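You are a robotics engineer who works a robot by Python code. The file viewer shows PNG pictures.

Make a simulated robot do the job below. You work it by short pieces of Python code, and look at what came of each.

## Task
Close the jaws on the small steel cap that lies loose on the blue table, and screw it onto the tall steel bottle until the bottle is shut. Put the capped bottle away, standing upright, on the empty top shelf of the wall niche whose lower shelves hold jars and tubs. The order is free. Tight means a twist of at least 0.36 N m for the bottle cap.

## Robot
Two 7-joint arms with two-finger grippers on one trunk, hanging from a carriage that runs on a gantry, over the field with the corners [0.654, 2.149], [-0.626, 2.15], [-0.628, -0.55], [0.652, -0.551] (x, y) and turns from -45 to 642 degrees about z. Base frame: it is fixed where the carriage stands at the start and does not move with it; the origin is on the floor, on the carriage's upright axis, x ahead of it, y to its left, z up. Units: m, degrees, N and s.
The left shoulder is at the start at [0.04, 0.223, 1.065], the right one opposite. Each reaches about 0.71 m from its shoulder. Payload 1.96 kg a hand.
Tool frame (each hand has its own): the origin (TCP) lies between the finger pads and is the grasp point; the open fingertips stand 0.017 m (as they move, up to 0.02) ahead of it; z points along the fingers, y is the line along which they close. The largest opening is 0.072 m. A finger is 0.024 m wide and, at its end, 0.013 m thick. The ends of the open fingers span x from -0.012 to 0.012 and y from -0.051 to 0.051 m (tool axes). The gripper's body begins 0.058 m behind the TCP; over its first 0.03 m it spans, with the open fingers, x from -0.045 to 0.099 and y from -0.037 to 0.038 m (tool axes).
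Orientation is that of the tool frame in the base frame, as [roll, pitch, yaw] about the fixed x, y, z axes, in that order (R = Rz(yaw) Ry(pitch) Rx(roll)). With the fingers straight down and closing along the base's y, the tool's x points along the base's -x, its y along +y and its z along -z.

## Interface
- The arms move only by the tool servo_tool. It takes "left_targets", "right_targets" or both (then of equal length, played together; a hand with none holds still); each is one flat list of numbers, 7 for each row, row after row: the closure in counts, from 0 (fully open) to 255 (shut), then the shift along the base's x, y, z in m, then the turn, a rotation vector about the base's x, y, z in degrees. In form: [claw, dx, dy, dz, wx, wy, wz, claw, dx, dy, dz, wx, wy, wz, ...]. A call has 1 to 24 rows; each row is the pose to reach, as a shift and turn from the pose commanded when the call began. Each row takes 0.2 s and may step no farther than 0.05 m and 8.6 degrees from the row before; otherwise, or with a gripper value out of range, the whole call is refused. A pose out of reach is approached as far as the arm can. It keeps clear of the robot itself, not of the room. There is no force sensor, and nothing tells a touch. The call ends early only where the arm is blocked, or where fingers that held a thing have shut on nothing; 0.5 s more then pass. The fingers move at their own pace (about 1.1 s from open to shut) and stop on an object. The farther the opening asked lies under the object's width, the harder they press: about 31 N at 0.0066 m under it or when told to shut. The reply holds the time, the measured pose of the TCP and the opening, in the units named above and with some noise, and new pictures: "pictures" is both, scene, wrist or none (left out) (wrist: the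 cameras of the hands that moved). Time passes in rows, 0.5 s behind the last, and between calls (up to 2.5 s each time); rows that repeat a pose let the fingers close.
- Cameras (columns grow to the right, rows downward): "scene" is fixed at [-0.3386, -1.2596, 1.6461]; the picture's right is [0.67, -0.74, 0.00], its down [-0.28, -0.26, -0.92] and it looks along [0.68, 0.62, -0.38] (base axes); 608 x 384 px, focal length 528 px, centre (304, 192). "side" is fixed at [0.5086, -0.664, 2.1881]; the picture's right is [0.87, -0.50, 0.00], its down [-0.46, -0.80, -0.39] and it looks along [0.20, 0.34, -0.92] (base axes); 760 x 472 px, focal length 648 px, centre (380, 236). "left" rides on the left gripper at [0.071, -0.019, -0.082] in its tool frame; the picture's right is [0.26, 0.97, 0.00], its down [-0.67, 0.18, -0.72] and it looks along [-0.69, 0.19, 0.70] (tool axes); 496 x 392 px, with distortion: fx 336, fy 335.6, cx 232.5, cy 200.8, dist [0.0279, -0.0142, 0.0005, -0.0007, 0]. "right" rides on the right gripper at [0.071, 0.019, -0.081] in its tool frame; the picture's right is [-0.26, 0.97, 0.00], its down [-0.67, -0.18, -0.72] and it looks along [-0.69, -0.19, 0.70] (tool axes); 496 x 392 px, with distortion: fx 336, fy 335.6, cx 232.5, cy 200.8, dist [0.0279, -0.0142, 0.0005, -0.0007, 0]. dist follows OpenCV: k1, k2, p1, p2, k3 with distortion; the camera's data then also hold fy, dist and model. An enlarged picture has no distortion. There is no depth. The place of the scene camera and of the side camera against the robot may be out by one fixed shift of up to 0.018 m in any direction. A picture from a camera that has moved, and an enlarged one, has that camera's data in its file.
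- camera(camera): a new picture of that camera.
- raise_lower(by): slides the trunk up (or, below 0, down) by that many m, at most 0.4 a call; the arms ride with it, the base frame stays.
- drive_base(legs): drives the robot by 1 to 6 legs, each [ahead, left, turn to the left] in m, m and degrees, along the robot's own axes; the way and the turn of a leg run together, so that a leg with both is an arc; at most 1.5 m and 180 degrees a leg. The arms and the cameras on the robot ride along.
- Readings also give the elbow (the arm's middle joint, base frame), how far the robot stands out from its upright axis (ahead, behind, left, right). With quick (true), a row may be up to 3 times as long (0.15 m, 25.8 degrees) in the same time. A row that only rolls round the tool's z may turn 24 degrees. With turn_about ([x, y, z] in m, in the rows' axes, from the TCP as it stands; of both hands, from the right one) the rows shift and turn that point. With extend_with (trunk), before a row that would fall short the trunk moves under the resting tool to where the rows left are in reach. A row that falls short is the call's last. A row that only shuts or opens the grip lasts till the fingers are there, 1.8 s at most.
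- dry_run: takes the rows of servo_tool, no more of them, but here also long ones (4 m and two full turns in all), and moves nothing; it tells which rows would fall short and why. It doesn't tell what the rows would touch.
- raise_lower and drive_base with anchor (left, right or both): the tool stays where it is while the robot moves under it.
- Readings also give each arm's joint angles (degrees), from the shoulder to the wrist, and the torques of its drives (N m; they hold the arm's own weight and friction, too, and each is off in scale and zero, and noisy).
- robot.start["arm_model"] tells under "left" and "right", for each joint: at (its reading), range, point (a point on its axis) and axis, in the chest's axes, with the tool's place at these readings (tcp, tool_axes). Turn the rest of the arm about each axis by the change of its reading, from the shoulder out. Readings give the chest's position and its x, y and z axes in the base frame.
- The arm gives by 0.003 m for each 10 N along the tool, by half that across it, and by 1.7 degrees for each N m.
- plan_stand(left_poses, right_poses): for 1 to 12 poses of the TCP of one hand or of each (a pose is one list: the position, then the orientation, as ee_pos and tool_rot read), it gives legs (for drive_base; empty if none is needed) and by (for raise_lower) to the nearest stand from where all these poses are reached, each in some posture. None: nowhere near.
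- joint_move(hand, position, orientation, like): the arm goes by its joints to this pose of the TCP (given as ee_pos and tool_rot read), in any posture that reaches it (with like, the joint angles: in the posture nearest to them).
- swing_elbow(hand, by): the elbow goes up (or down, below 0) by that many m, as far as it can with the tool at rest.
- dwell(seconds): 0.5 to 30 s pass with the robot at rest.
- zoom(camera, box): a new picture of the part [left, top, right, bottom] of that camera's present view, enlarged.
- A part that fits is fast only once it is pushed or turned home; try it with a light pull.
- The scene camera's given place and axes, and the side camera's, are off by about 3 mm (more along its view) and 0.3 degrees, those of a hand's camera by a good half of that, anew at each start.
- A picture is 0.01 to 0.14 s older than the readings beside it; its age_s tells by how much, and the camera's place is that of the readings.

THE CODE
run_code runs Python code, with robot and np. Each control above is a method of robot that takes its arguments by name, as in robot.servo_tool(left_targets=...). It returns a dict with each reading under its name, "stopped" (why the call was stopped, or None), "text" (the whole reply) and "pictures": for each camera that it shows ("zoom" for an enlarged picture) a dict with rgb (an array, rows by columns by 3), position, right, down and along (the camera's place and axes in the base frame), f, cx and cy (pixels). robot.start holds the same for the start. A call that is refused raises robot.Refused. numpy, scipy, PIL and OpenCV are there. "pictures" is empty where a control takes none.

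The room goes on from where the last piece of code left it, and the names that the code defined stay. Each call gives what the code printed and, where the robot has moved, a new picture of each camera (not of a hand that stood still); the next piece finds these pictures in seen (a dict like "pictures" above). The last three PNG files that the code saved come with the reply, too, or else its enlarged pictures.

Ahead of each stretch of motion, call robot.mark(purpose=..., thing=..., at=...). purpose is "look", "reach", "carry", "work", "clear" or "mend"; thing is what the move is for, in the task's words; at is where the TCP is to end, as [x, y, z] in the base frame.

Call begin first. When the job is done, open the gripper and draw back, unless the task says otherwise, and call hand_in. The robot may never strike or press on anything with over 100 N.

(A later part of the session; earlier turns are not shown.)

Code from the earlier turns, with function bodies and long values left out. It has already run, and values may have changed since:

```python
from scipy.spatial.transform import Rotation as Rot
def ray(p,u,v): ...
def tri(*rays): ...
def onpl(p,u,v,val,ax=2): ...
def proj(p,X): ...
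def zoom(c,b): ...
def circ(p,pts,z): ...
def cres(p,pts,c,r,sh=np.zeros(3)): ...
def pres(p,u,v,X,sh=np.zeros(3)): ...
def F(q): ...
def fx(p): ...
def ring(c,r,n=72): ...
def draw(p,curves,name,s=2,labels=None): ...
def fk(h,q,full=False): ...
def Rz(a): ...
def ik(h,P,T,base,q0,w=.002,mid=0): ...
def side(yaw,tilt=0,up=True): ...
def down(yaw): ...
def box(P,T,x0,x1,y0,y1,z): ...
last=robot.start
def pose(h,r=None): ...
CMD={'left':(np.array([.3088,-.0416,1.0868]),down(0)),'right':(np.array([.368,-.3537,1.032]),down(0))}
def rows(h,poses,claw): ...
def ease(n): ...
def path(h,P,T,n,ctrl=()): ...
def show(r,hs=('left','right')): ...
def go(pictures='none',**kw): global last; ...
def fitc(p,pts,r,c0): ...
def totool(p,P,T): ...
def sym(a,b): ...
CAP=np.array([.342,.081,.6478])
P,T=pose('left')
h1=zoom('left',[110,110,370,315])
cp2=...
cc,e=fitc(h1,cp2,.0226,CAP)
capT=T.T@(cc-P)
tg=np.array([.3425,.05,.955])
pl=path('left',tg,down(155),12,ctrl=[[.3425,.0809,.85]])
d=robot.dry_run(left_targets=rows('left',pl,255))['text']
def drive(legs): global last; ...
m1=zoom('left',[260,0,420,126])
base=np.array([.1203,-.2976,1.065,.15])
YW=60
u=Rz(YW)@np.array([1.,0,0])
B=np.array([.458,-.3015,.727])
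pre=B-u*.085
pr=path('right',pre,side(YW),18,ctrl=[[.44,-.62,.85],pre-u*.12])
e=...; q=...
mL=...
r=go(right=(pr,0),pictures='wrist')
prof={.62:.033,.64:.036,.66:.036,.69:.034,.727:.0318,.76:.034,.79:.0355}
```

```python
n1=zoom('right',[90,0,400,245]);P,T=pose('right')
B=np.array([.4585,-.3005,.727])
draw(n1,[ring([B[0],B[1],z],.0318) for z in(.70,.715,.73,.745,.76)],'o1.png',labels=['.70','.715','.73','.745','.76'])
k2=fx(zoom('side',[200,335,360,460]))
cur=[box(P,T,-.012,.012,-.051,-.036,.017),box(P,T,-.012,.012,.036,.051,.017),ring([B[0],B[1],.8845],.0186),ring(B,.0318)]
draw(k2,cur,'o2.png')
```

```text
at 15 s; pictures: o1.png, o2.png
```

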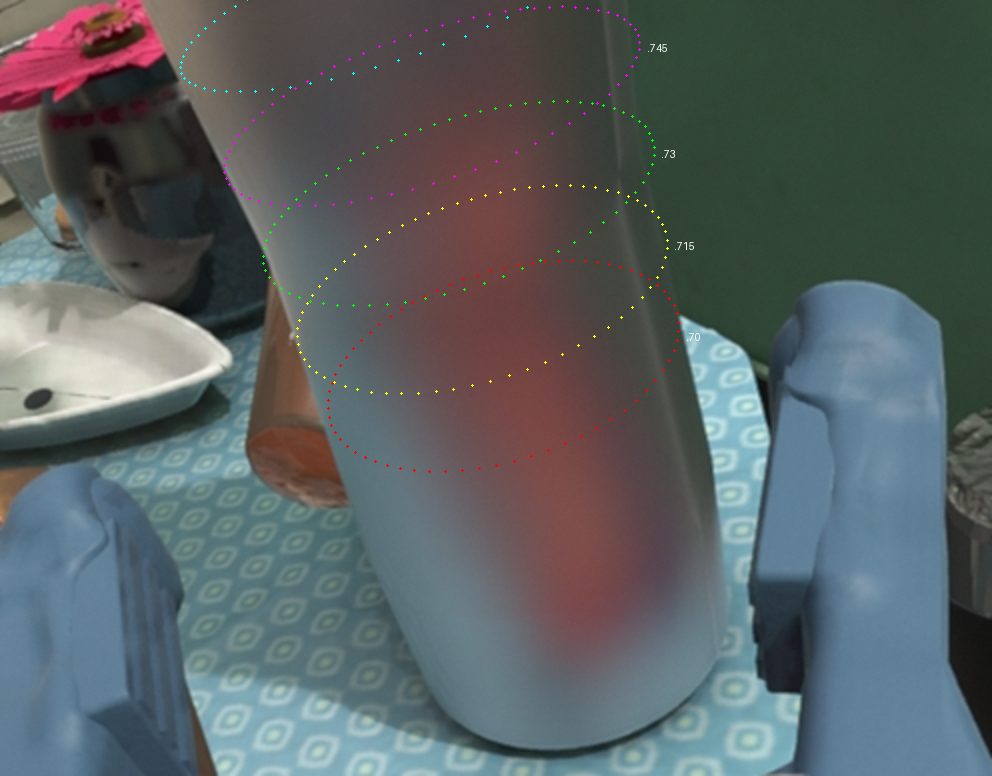

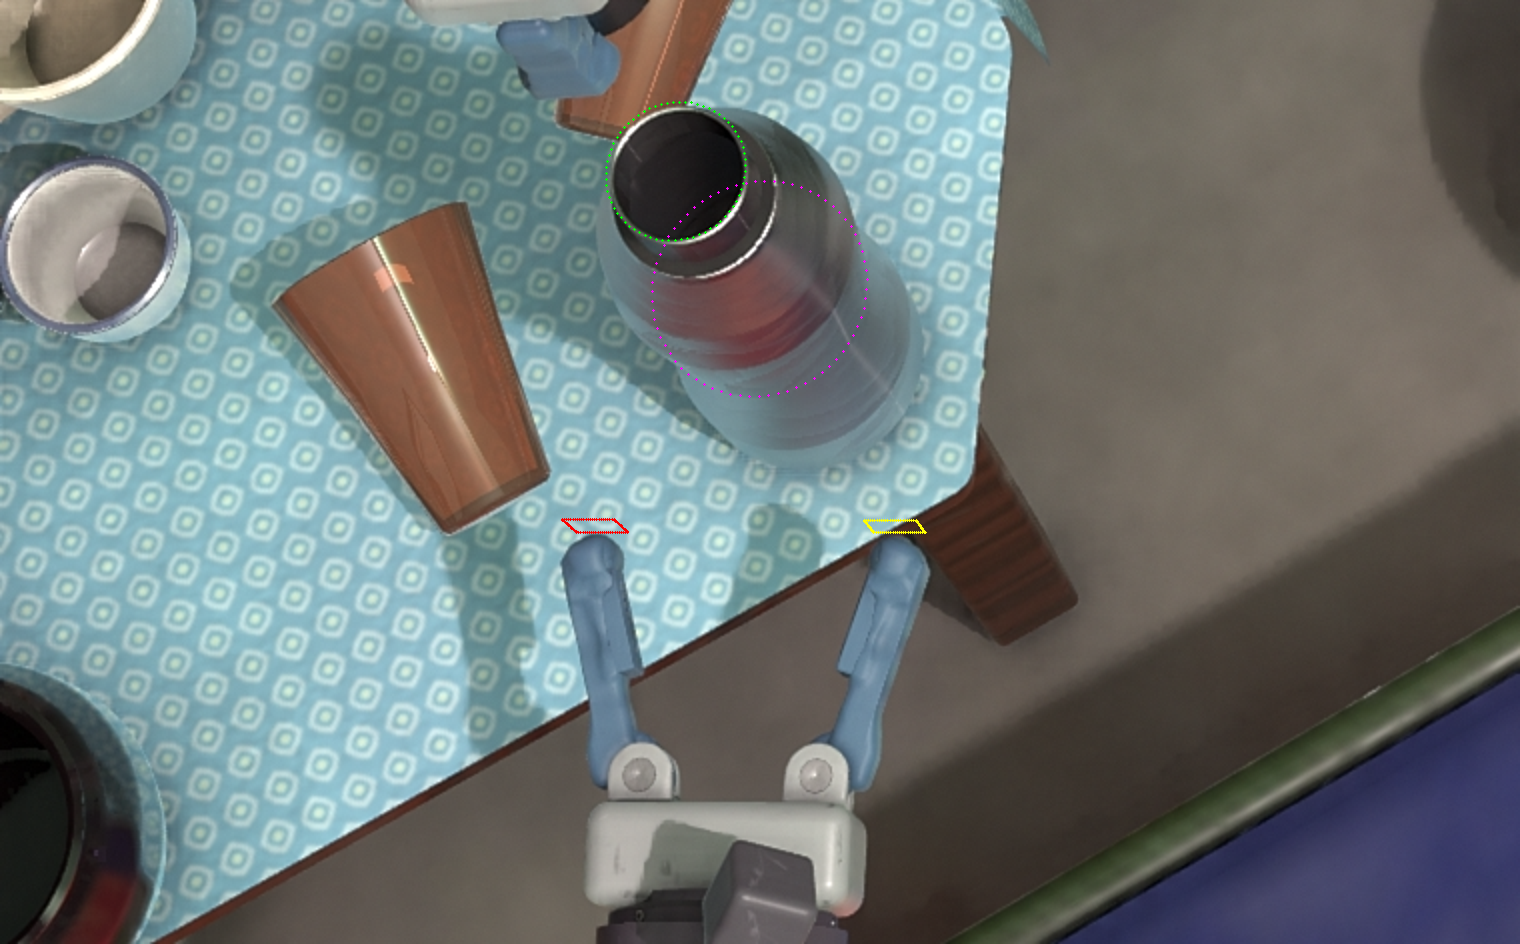

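```python
B=np.array([.4583,-.3003,.7265])
robot.mark(purpose='reach',thing='tall steel bottle',at=B.tolist())
pr=path('right',B,side(YW),5)
r=go(right=(pr+[pr[-1]],[0]*5+[255]),pictures='wrist');show(r,['left'])
m1b=zoom('left',[260,0,420,126]);draw(m1b,[ring([.4582,-.3,.884],.0186)],'o1.png')
P,T=pose('right')
k2=fx(zoom('side',[200,315,360,440]));draw(k2,[ring([.4585,-.3005,.8845],.0186)],'o2.png')
k3=fx(zoom('scene',[185,225,285,295]));Pl,Tl=pose('left')
draw(k3,[ring([.4582,-.3,.884],.0186),ring(Pl+[0,0,.010],.0226),ring(Pl+[0,0,-.0225],.0226)],'o3.png')
```

```text
t 17.5 stopped None chest [0.1203, -0.2978, 1.0656] [0.1221, -0.2971, 0.1]
right [0.459, -0.3008, 0.7262] [-31.9, -89.9, -88.0] open 0.0669 q [47.5, 30.6, 55.5, 88.5, -54.8, -7.8, 55.4] tau [8.11, 0.73, 4.72, 2.97, -1.65, -0.54, -0.07] elb [0.3251, -0.6325, 0.8959]
t 17.5 stopped None chest [0.1203, -0.2978, 1.0656] [0.1221, -0.2971, 0.1]
left [0.4625, -0.2484, 0.9553] [-179.9, 0.0, -24.9] open 0.0448 q [130.5, 10.6, 70.2, 103.6, 69.1, -35.8, 157.6] tau [15.35, 2.49, 4.42, -4.82, -0.04, 0.02, 0.0] elb [0.3676, -0.0512, 1.2275]
at 18 s; pictures: scene, right, side, o1.png, o2.png, o3.png
```

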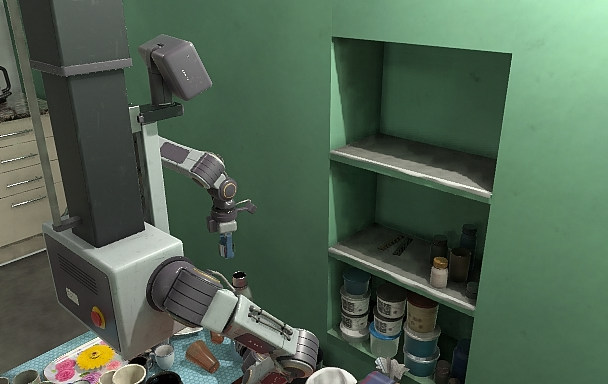

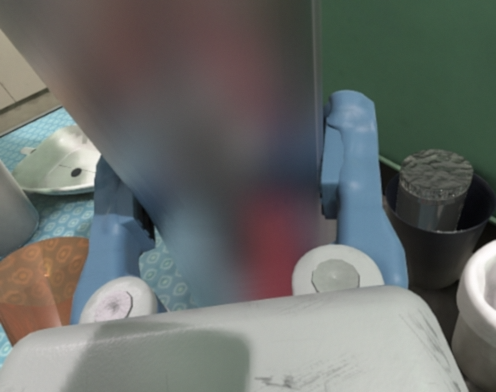

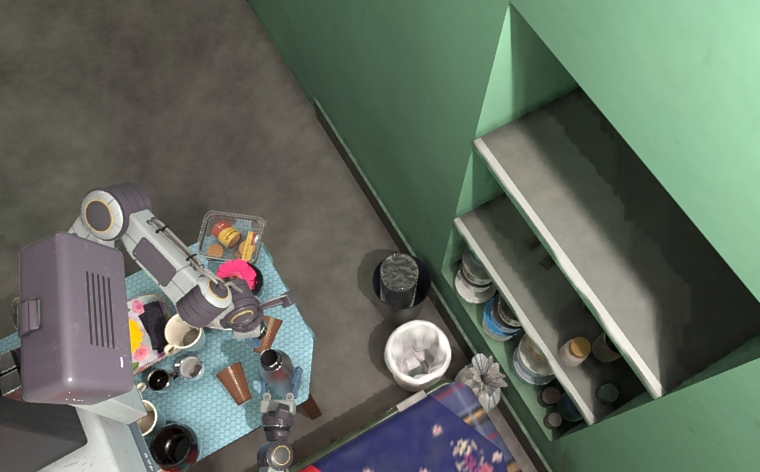

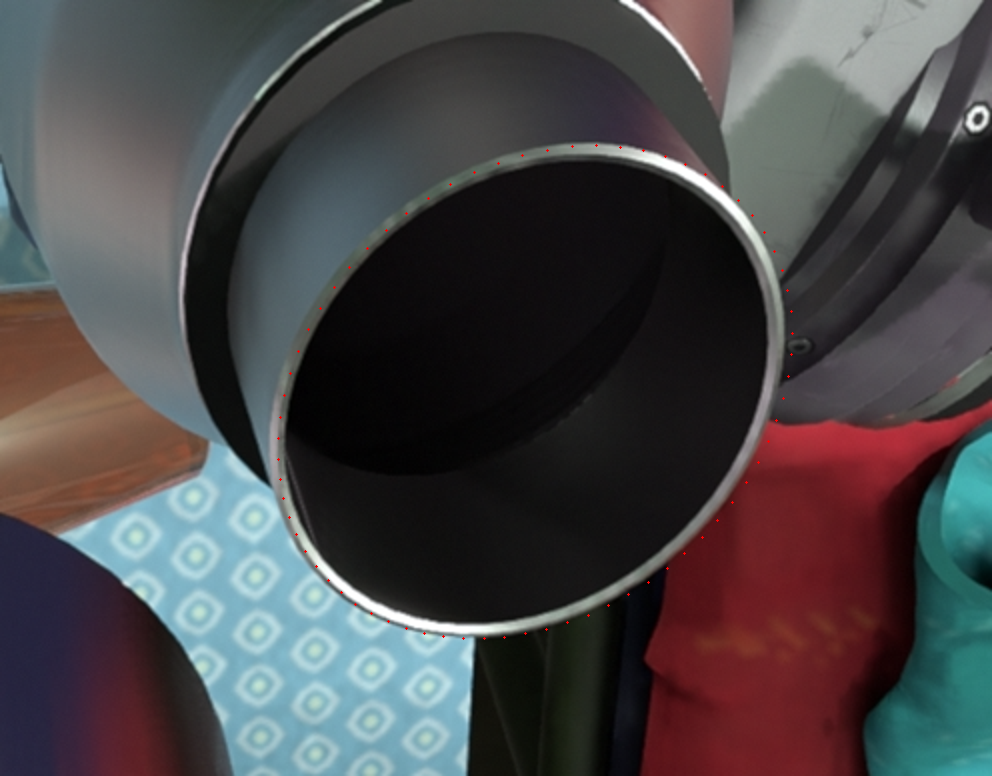

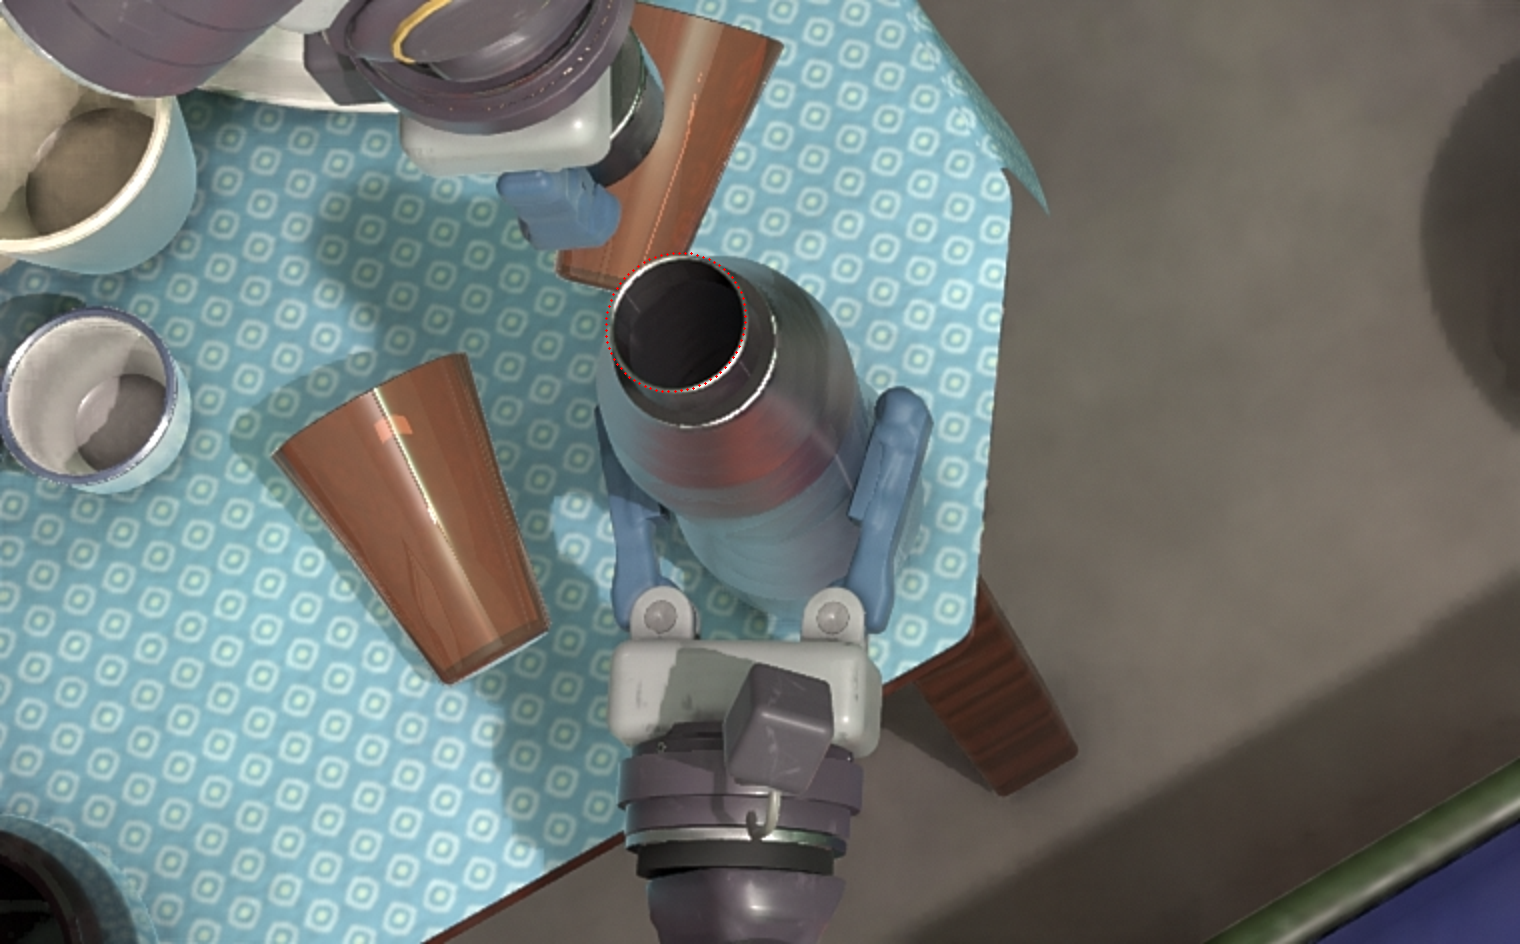

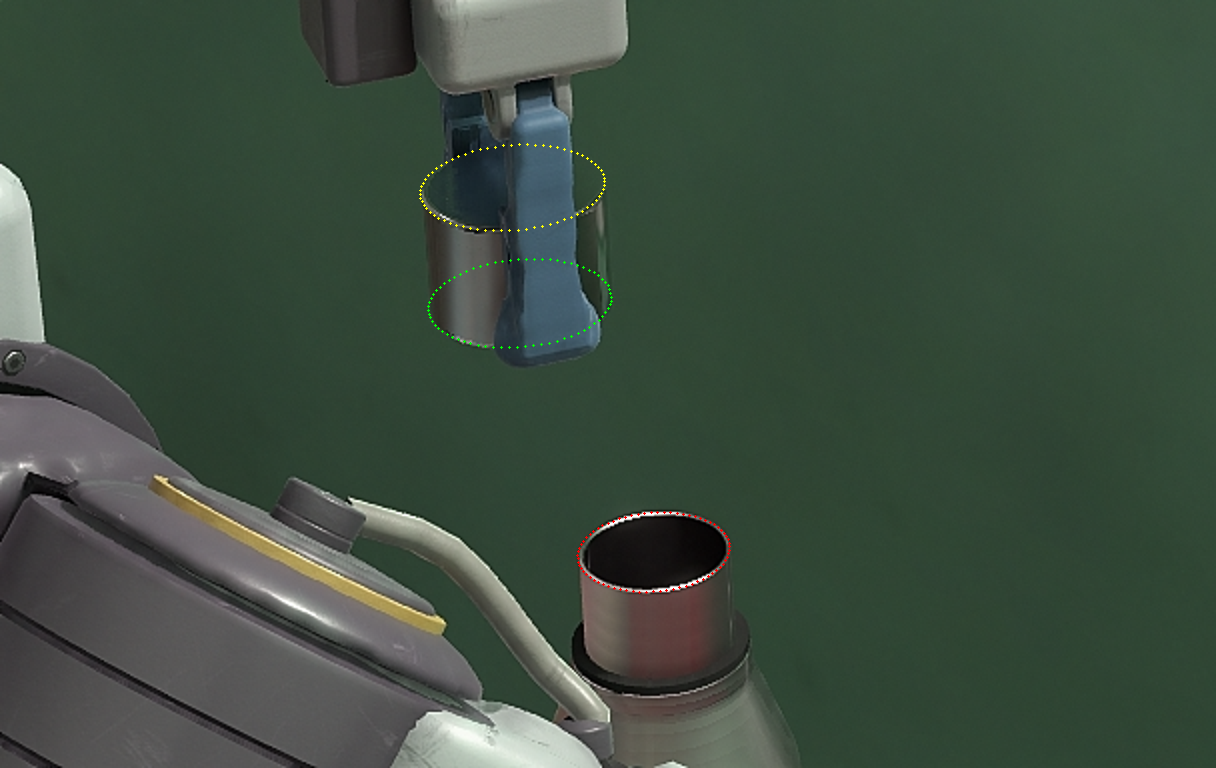

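```python
MX=np.array([.4583,-.2998])
def at(z):return np.array([MX[0],MX[1],z])
robot.mark(purpose='carry',thing='small steel cap',at=at(.883).tolist())
pl=path('left',at(.911),down(160),5,ctrl=[at(.95)])
r=go(left=(pl,255),pictures='wrist');show(r,['right'])
def look():
    global k3,k2,kl
    Pl,Tl=pose('left')
    k3=fx(zoom('scene',[200,245,280,300]))
    draw(k3,[ring(at(.857),.0226),ring(Pl+[0,0,.010],.0226),ring(Pl+[0,0,-.0225],.0226)],'o3.png')
    kl=zoom('left',[90,20,390,257]);draw(kl,[ring(at(.857),.0226),ring(at(.857),.0186),ring(Pl+[0,0,-.0225],.0226)],'o1.png')
look()
```

```text
t 19.1 stopped None chest [0.1204, -0.2978, 1.0656] [0.1221, -0.2971, 0.1]
left [0.4596, -0.2997, 0.911] [-179.7, 0.1, -20.2] open 0.0448 q [123.5, -0.2, 70.3, 97.2, 66.3, -30.7, 167.5] tau [15.2, 3.19, 4.43, -4.06, -0.09, 0.11, 0.03] elb [0.3815, -0.0994, 1.1985]
t 19.1 stopped None chest [0.1204, -0.2978, 1.0656] [0.1221, -0.2971, 0.1]
right [0.459, -0.3007, 0.7262] [-19.3, -90.0, -100.6] open 0.0669 q [47.5, 30.5, 55.5, 88.4, -54.8, -7.9, 55.4] tau [8.51, 0.82, 4.56, 3.28, -1.54, -0.59, -0.15] elb [0.3251, -0.6325, 0.8959]
at 19 s; pictures: scene, right, left, side, o3.png, o1.png
```

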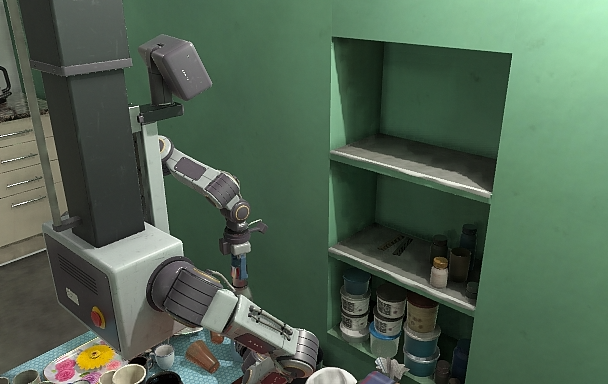

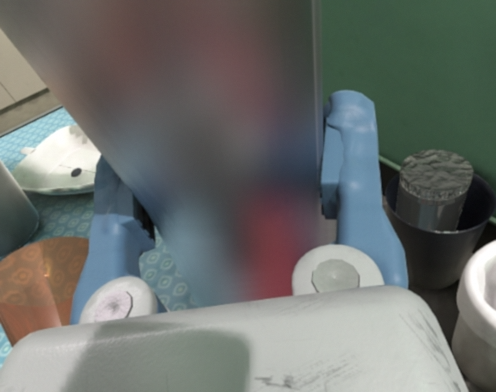

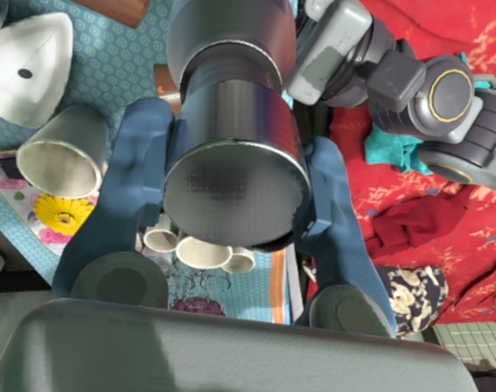

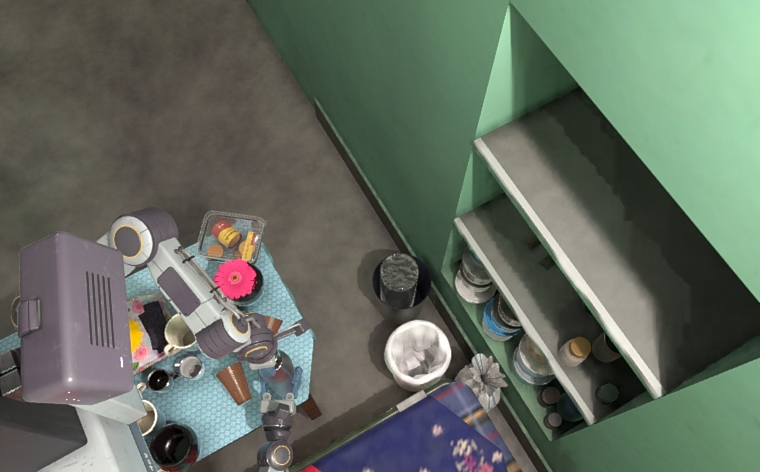

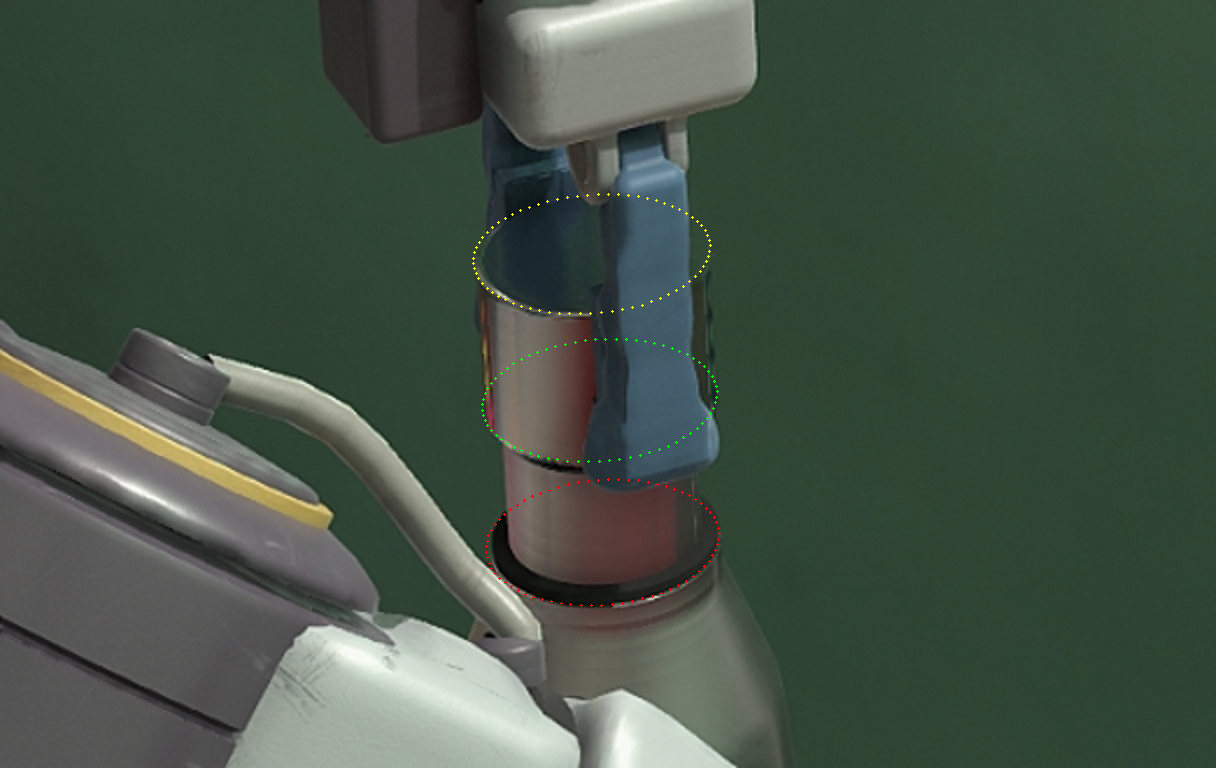

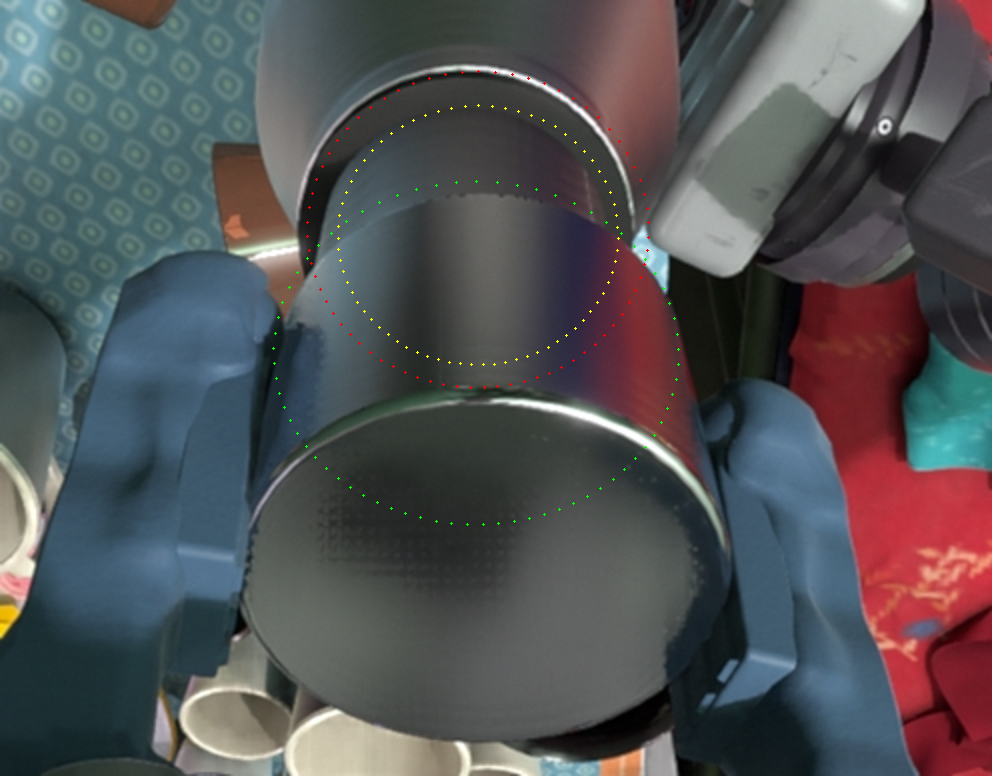

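```python
Pl,Tl=pose('left')
col=np.array([(299,250),(299,205),(318,148),(355,103),(405,75),(468,65),(525,75),(578,105),(615,150),(635,215)])/2
ct=np.array([(244,590),(255,515),(300,453),(370,410),(470,390),(570,404),(650,440),(705,495),(733,560),(720,630),(665,690),(580,730),(490,740),(400,730),(320,698),(265,645)])/2
cb=np.array([(290,315),(315,265),(360,222),(420,198),(480,193),(540,200),(600,222),(645,262),(675,315)])/2
for rr in(.022,.0226):
    print(rr,'collar',fitc(kl,col,rr,at(.857)),'top',fitc(kl,ct,rr,Pl),'bot',fitc(kl,cb,rr,Pl-[0,0,.02]))
for z in(.855,.857,.859):print(z,circ(kl,col,z),circ(kl,cb,z+.0315),circ(kl,ct,z+.064))
k2=fx(zoom('side',[230,325,320,405]));draw(k2,[ring(at(.857),.0226),ring(Pl+[0,0,-.0225],.0226),ring(at(.79),.0355)],'o2.png')
```

```text
0.022 collar (array([ 0.4604, -0.2984,  0.8587]), np.float64(0.00025367694958732293)) top (array([ 0.46  , -0.3007,  0.9234]), np.float64(0.0010336315741442193)) bot (array([ 0.4603, -0.3003,  0.8907]), np.float64(0.0007831261844227807))
0.0226 collar (array([ 0.4585, -0.2982,  0.8551]), np.float64(0.00025367720975856604)) top (array([ 0.458 , -0.3005,  0.9215]), np.float64(0.0010336315755749895)) bot (array([ 0.4584, -0.3001,  0.8879]), np.float64(0.0007831260231621999))
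0.855 (array([ 0.4585, -0.2982,  0.0226]), np.float64(0.0002)) (array([ 0.4574, -0.3001,  0.0229]), np.float64(0.0003)) (array([ 0.4554, -0.3004,  0.0234]), np.float64(0.0005))
0.857 (array([ 0.4595, -0.2983,  0.0223]), np.float64(0.0001)) (array([ 0.4588, -0.3002,  0.0225]), np.float64(0.0003)) (array([ 0.4575, -0.3006,  0.0228]), np.float64(0.0005))
0.859 (array([ 0.4605, -0.2985,  0.022 ]), np.float64(0.0001)) (array([ 0.4602, -0.3003,  0.022 ]), np.float64(0.0004)) (array([ 0.4596, -0.3007,  0.0221]), np.float64(0.0005))
at 19 s; pictures: o2.png
```

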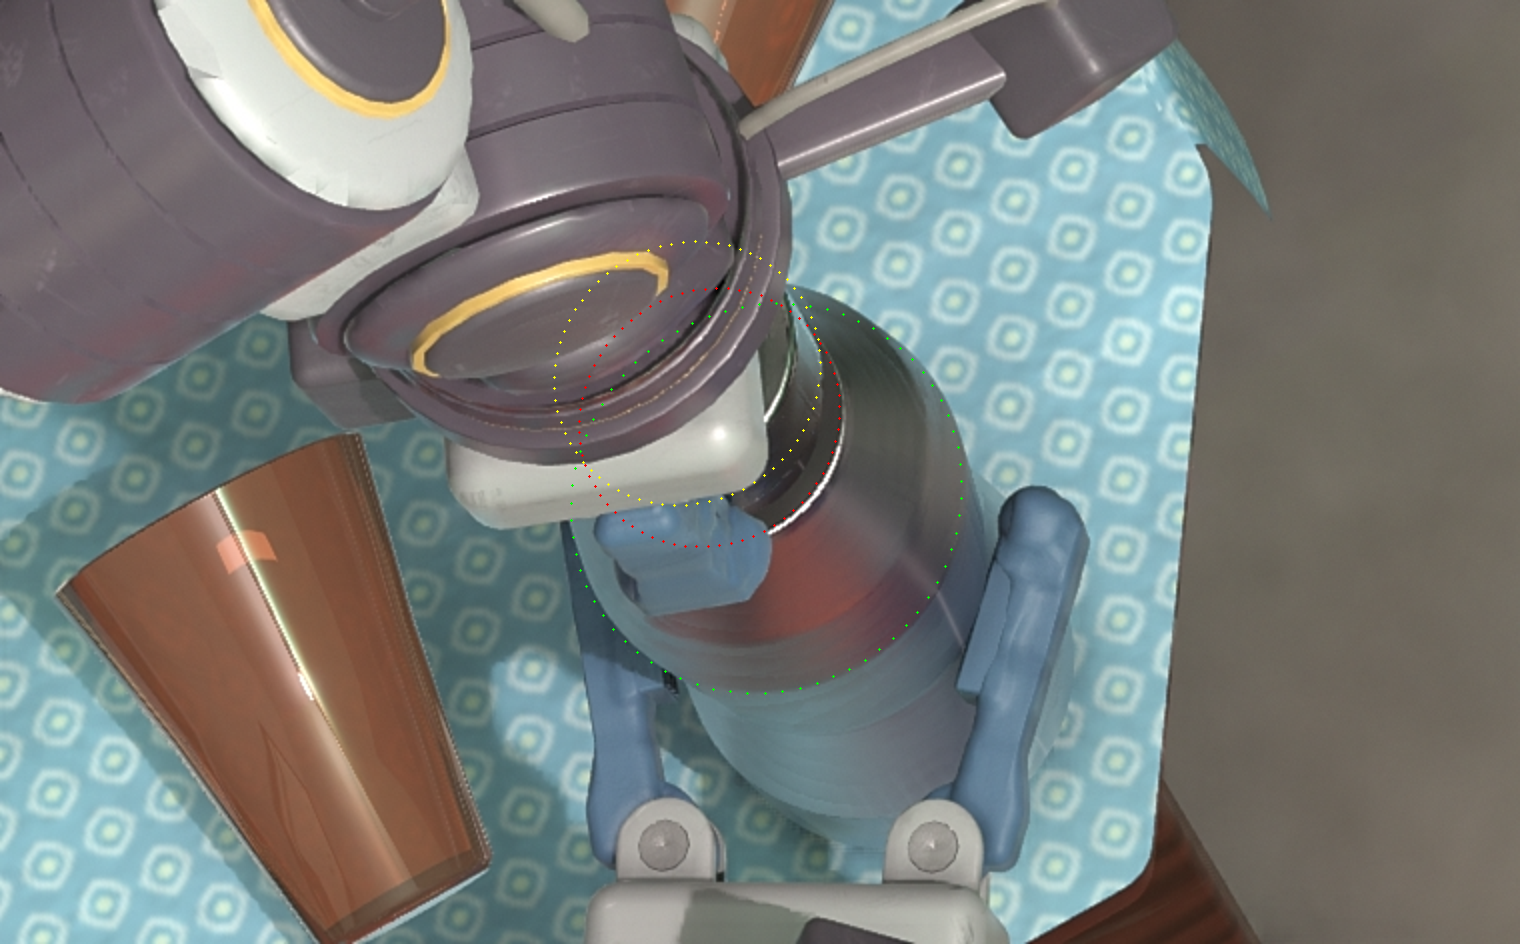

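```python
MX=MX+[0.0001,.0016]
pl=[(at(z),down(160)) for z in(.909,.903,.896,.890,.886)]
r=go(left=(pl,255));show(r,['right']);look()
print(robot.camera(camera='left').keys())
```

```text
t 20.4 stopped None chest [0.1204, -0.2977, 1.0656] [0.1221, -0.2972, 0.1]
left [0.4582, -0.2983, 0.8864] [-179.8, 0.0, -20.3] open 0.0448 q [120.3, -0.3, 68.5, 98.2, 64.4, -26.9, 168.3] tau [14.53, 3.39, 4.27, -3.2, -0.04, 0.02, -0.01] elb [0.3905, -0.1033, 1.1877]
t 20.4 stopped None chest [0.1204, -0.2977, 1.0656] [0.1221, -0.2972, 0.1]
right [0.4589, -0.3005, 0.7262] [-33.4, -89.9, -86.7] open 0.0669 q [47.5, 30.5, 55.5, 88.5, -54.7, -7.9, 55.4] tau [8.39, 1.34, 4.57, 2.73, -1.76, -0.67, -0.08] elb [0.3251, -0.6325, 0.8959]
dict_keys(['stopped', 'text', 'taken', 'pictures'])
at 20 s; pictures: scene, right, left, side, o3.png, o1.png
```

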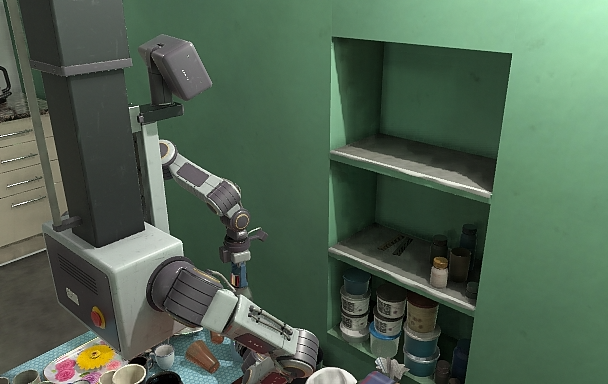

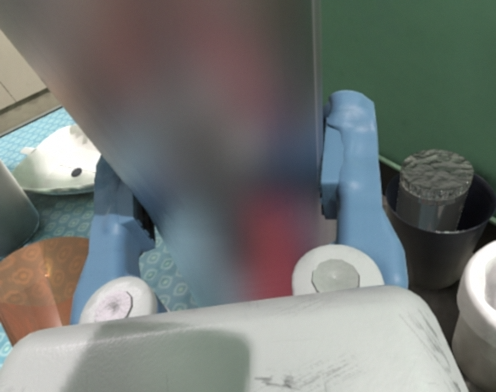

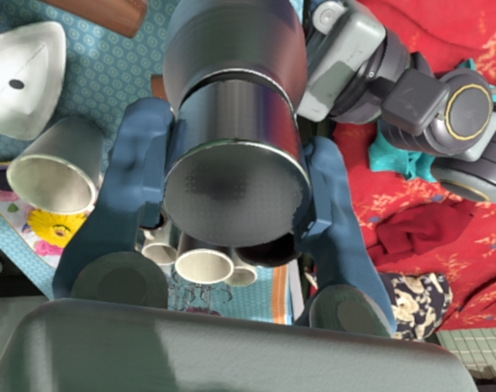

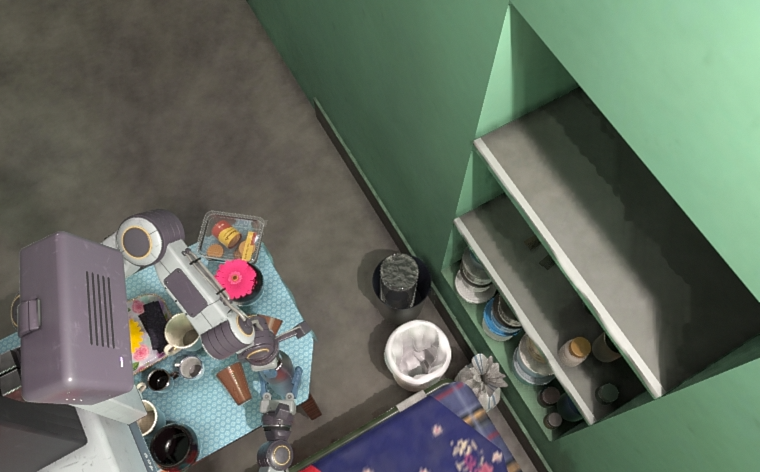

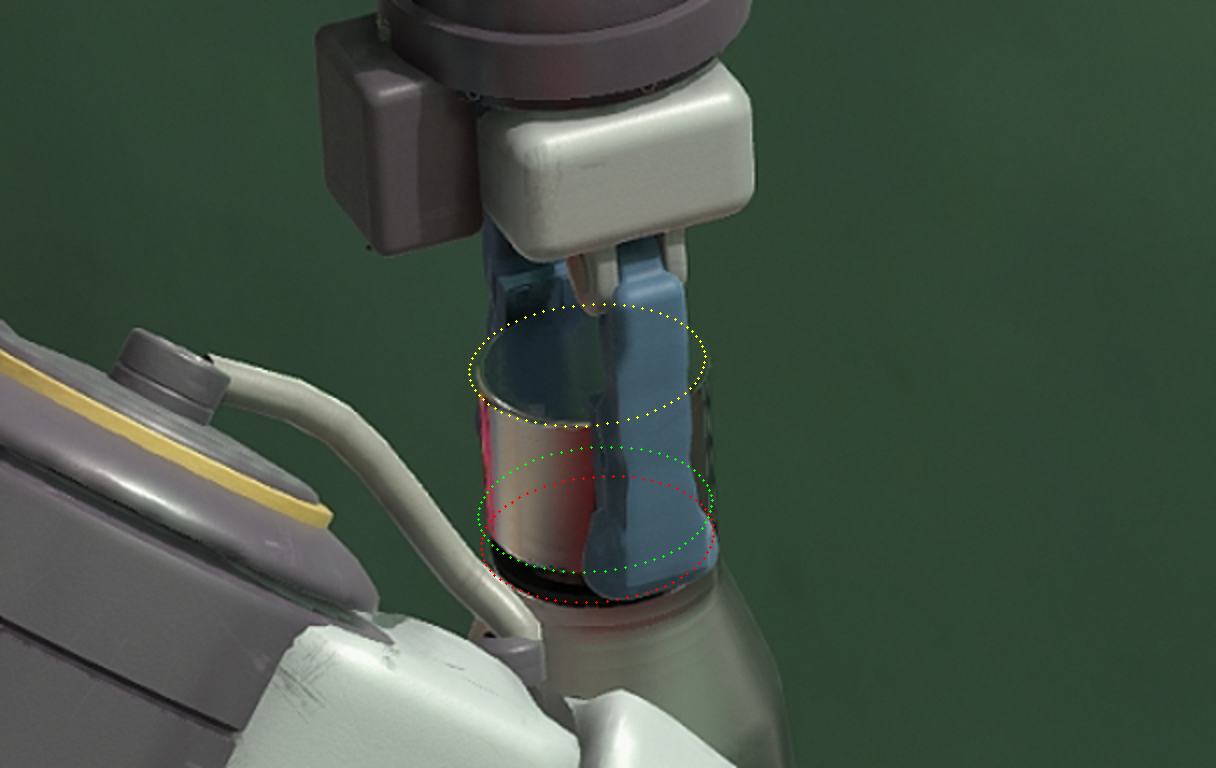

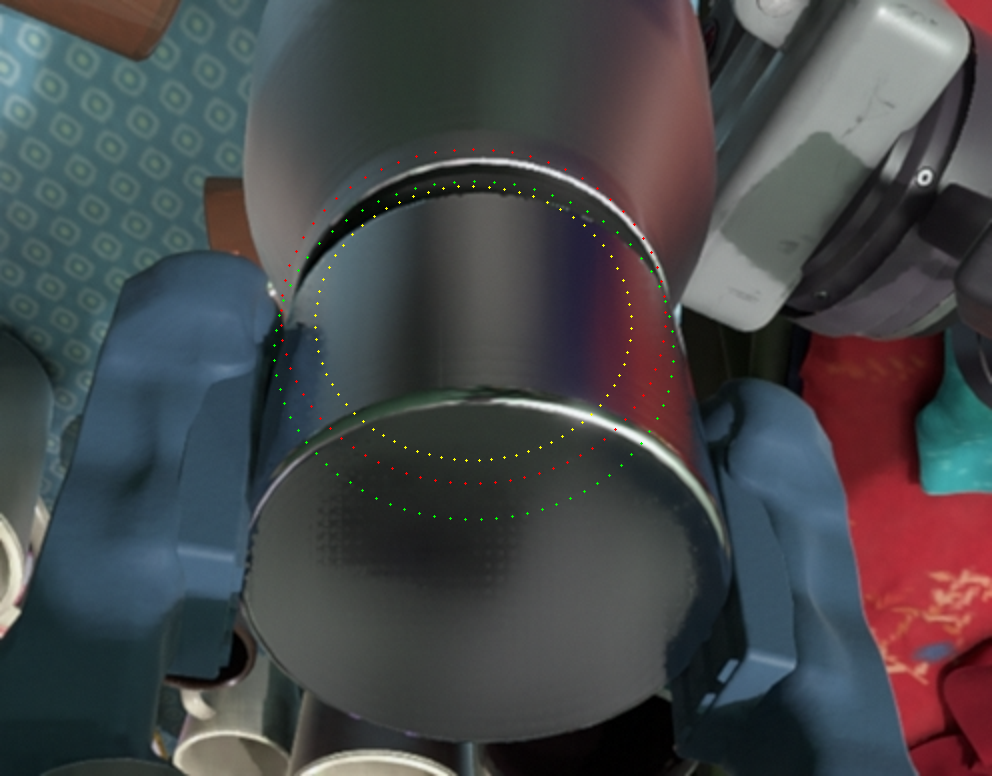

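```python
robot.mark(purpose='work',thing='small steel cap',at=at(.88).tolist())
r=go(left=([(at(.884),down(160)),(at(.882),down(160))],255));show(r,['right']);look()
```

```text
t 21.1 stopped None chest [0.1206, -0.2976, 1.0657] [0.122, -0.2971, 0.1]
left [0.4586, -0.2979, 0.8864] [-179.9, 0.0, -20.3] open 0.0448 q [120.2, -0.2, 68.5, 98.1, 64.4, -27.0, 168.2] tau [10.97, 1.37, 2.63, -2.94, -0.18, 0.19, -0.01] elb [0.3911, -0.1024, 1.1857]
t 21.1 stopped None chest [0.1206, -0.2976, 1.0657] [0.122, -0.2971, 0.1]
right [0.4591, -0.3005, 0.7261] [-95.0, -90.0, -24.9] open 0.0664 q [47.5, 30.6, 55.4, 88.5, -54.7, -7.8, 55.5] tau [8.73, 0.85, 4.51, 3.05, -1.6, -0.5, -0.14] elb [0.3286, -0.636, 0.8968]
at 21 s; pictures: scene, right, side, o3.png, o1.png
```

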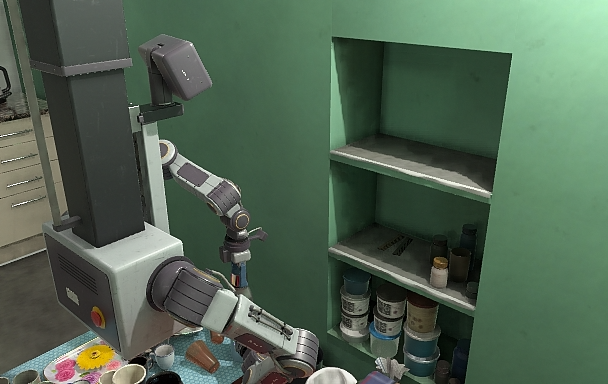

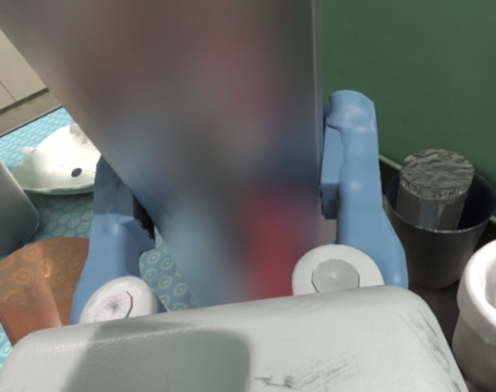

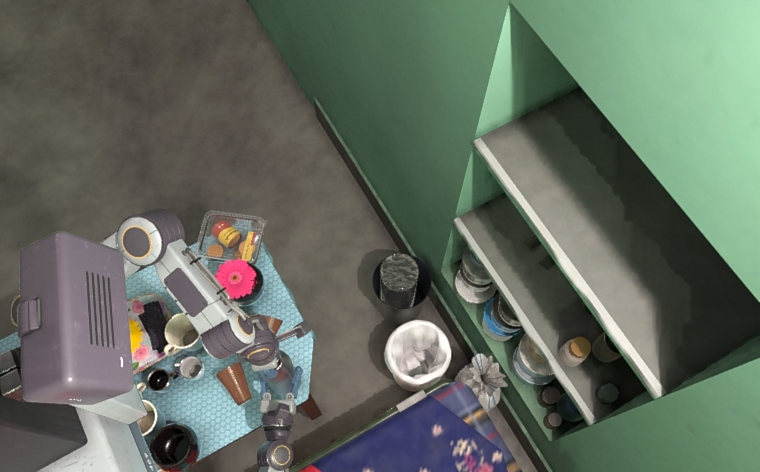

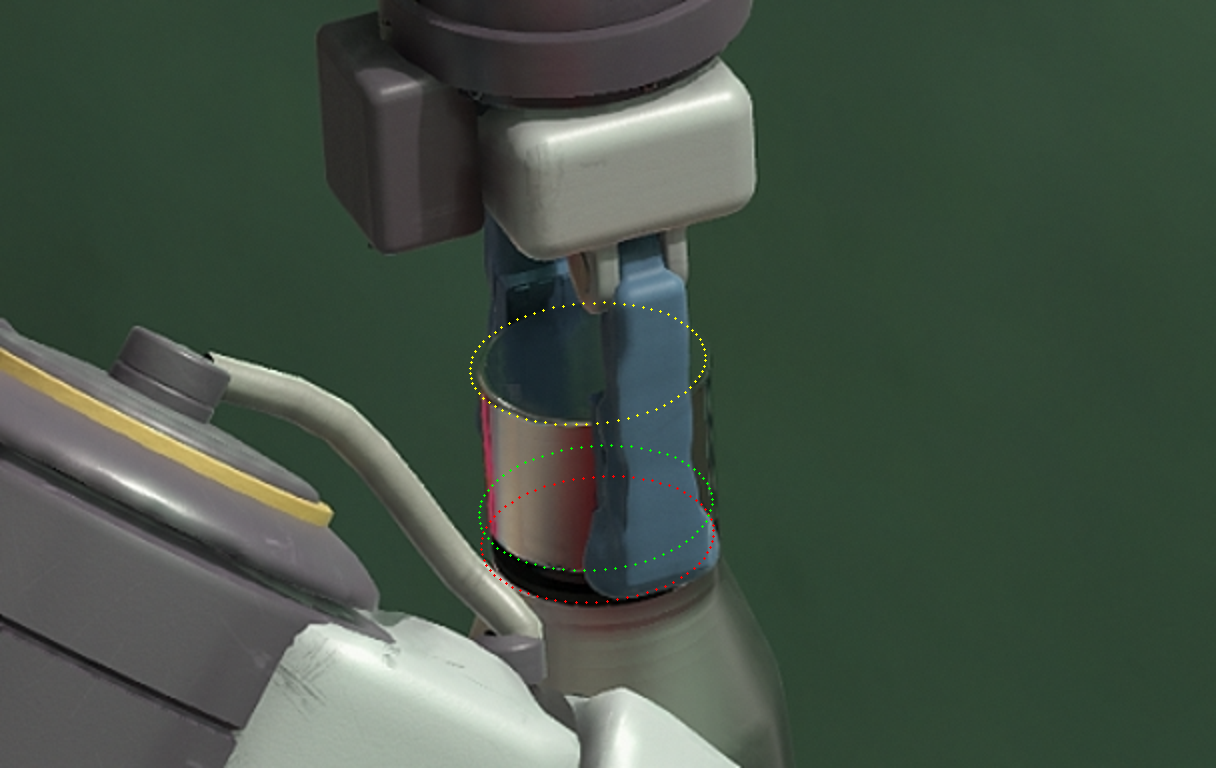

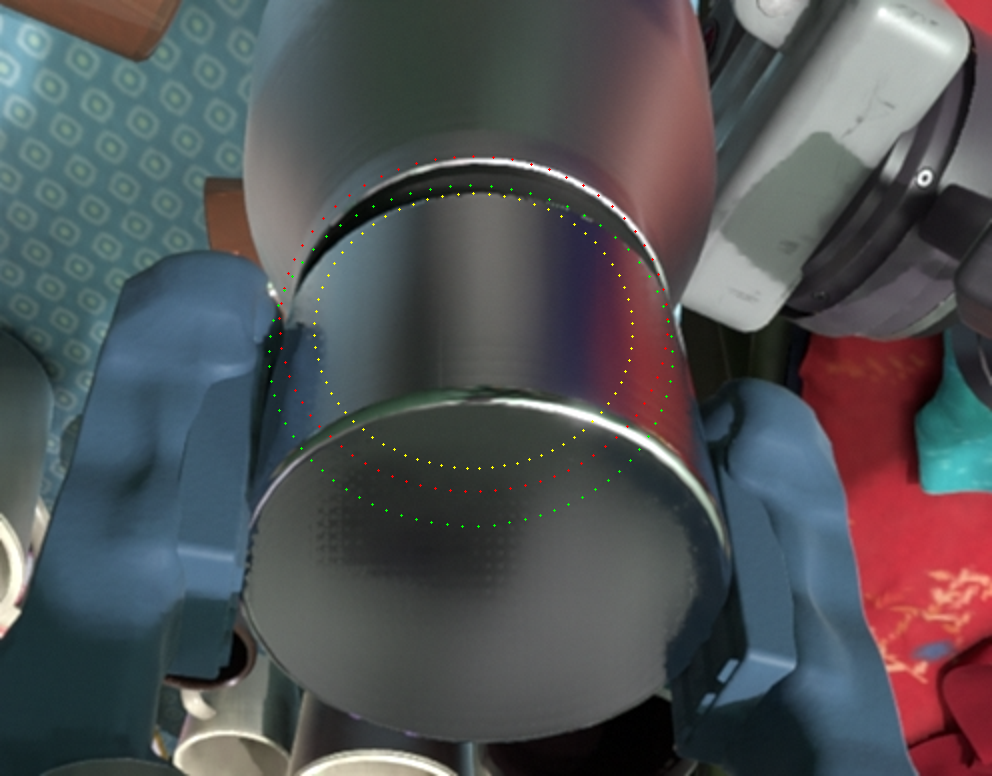

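```python
robot.mark(purpose='work',thing='small steel cap',at=at(.88).tolist())
YL=160
def turn(deg,n,z=None,claw=255):
    global YL
    z0=CMD['left'][0][2];z=z0 if z is None else z
    pl=[(at(z0+(z-z0)*(i+1)/n),down(YL-deg*(i+1)/n)) for i in range(n)]
    r=go(left=(pl,claw));YL-=deg;print('cmd yaw',(YL+360)%360-180,'z',z);show(r,['right']);return r
r=turn(160,8);look()
```

```text
t 23.7 stopped None chest [0.1206, -0.2978, 1.0656] [0.122, -0.2972, 0.1]
left [0.4597, -0.2975, 0.8836] [-180.0, 0.4, -180.0] open 0.0448 q [137.8, -9.5, 46.7, 102.9, 30.4, -35.7, 23.1] tau [10.65, 2.73, 2.7, -2.19, -0.37, -0.52, 0.05] elb [0.3466, -0.1381, 1.2427]
cmd yaw -180 z 0.882
t 23.7 stopped None chest [0.1206, -0.2978, 1.0656] [0.122, -0.2972, 0.1]
right [0.4583, -0.3005, 0.7269] [73.5, -89.6, 166.7] open 0.0664 q [47.5, 30.5, 55.3, 88.6, -54.9, -7.8, 55.0] tau [8.54, 0.91, 5.2, 1.9, -1.81, -0.08, 0.09] elb [0.3241, -0.6357, 0.8938]
at 24 s; pictures: scene, right, left, side, o3.png, o1.png
```

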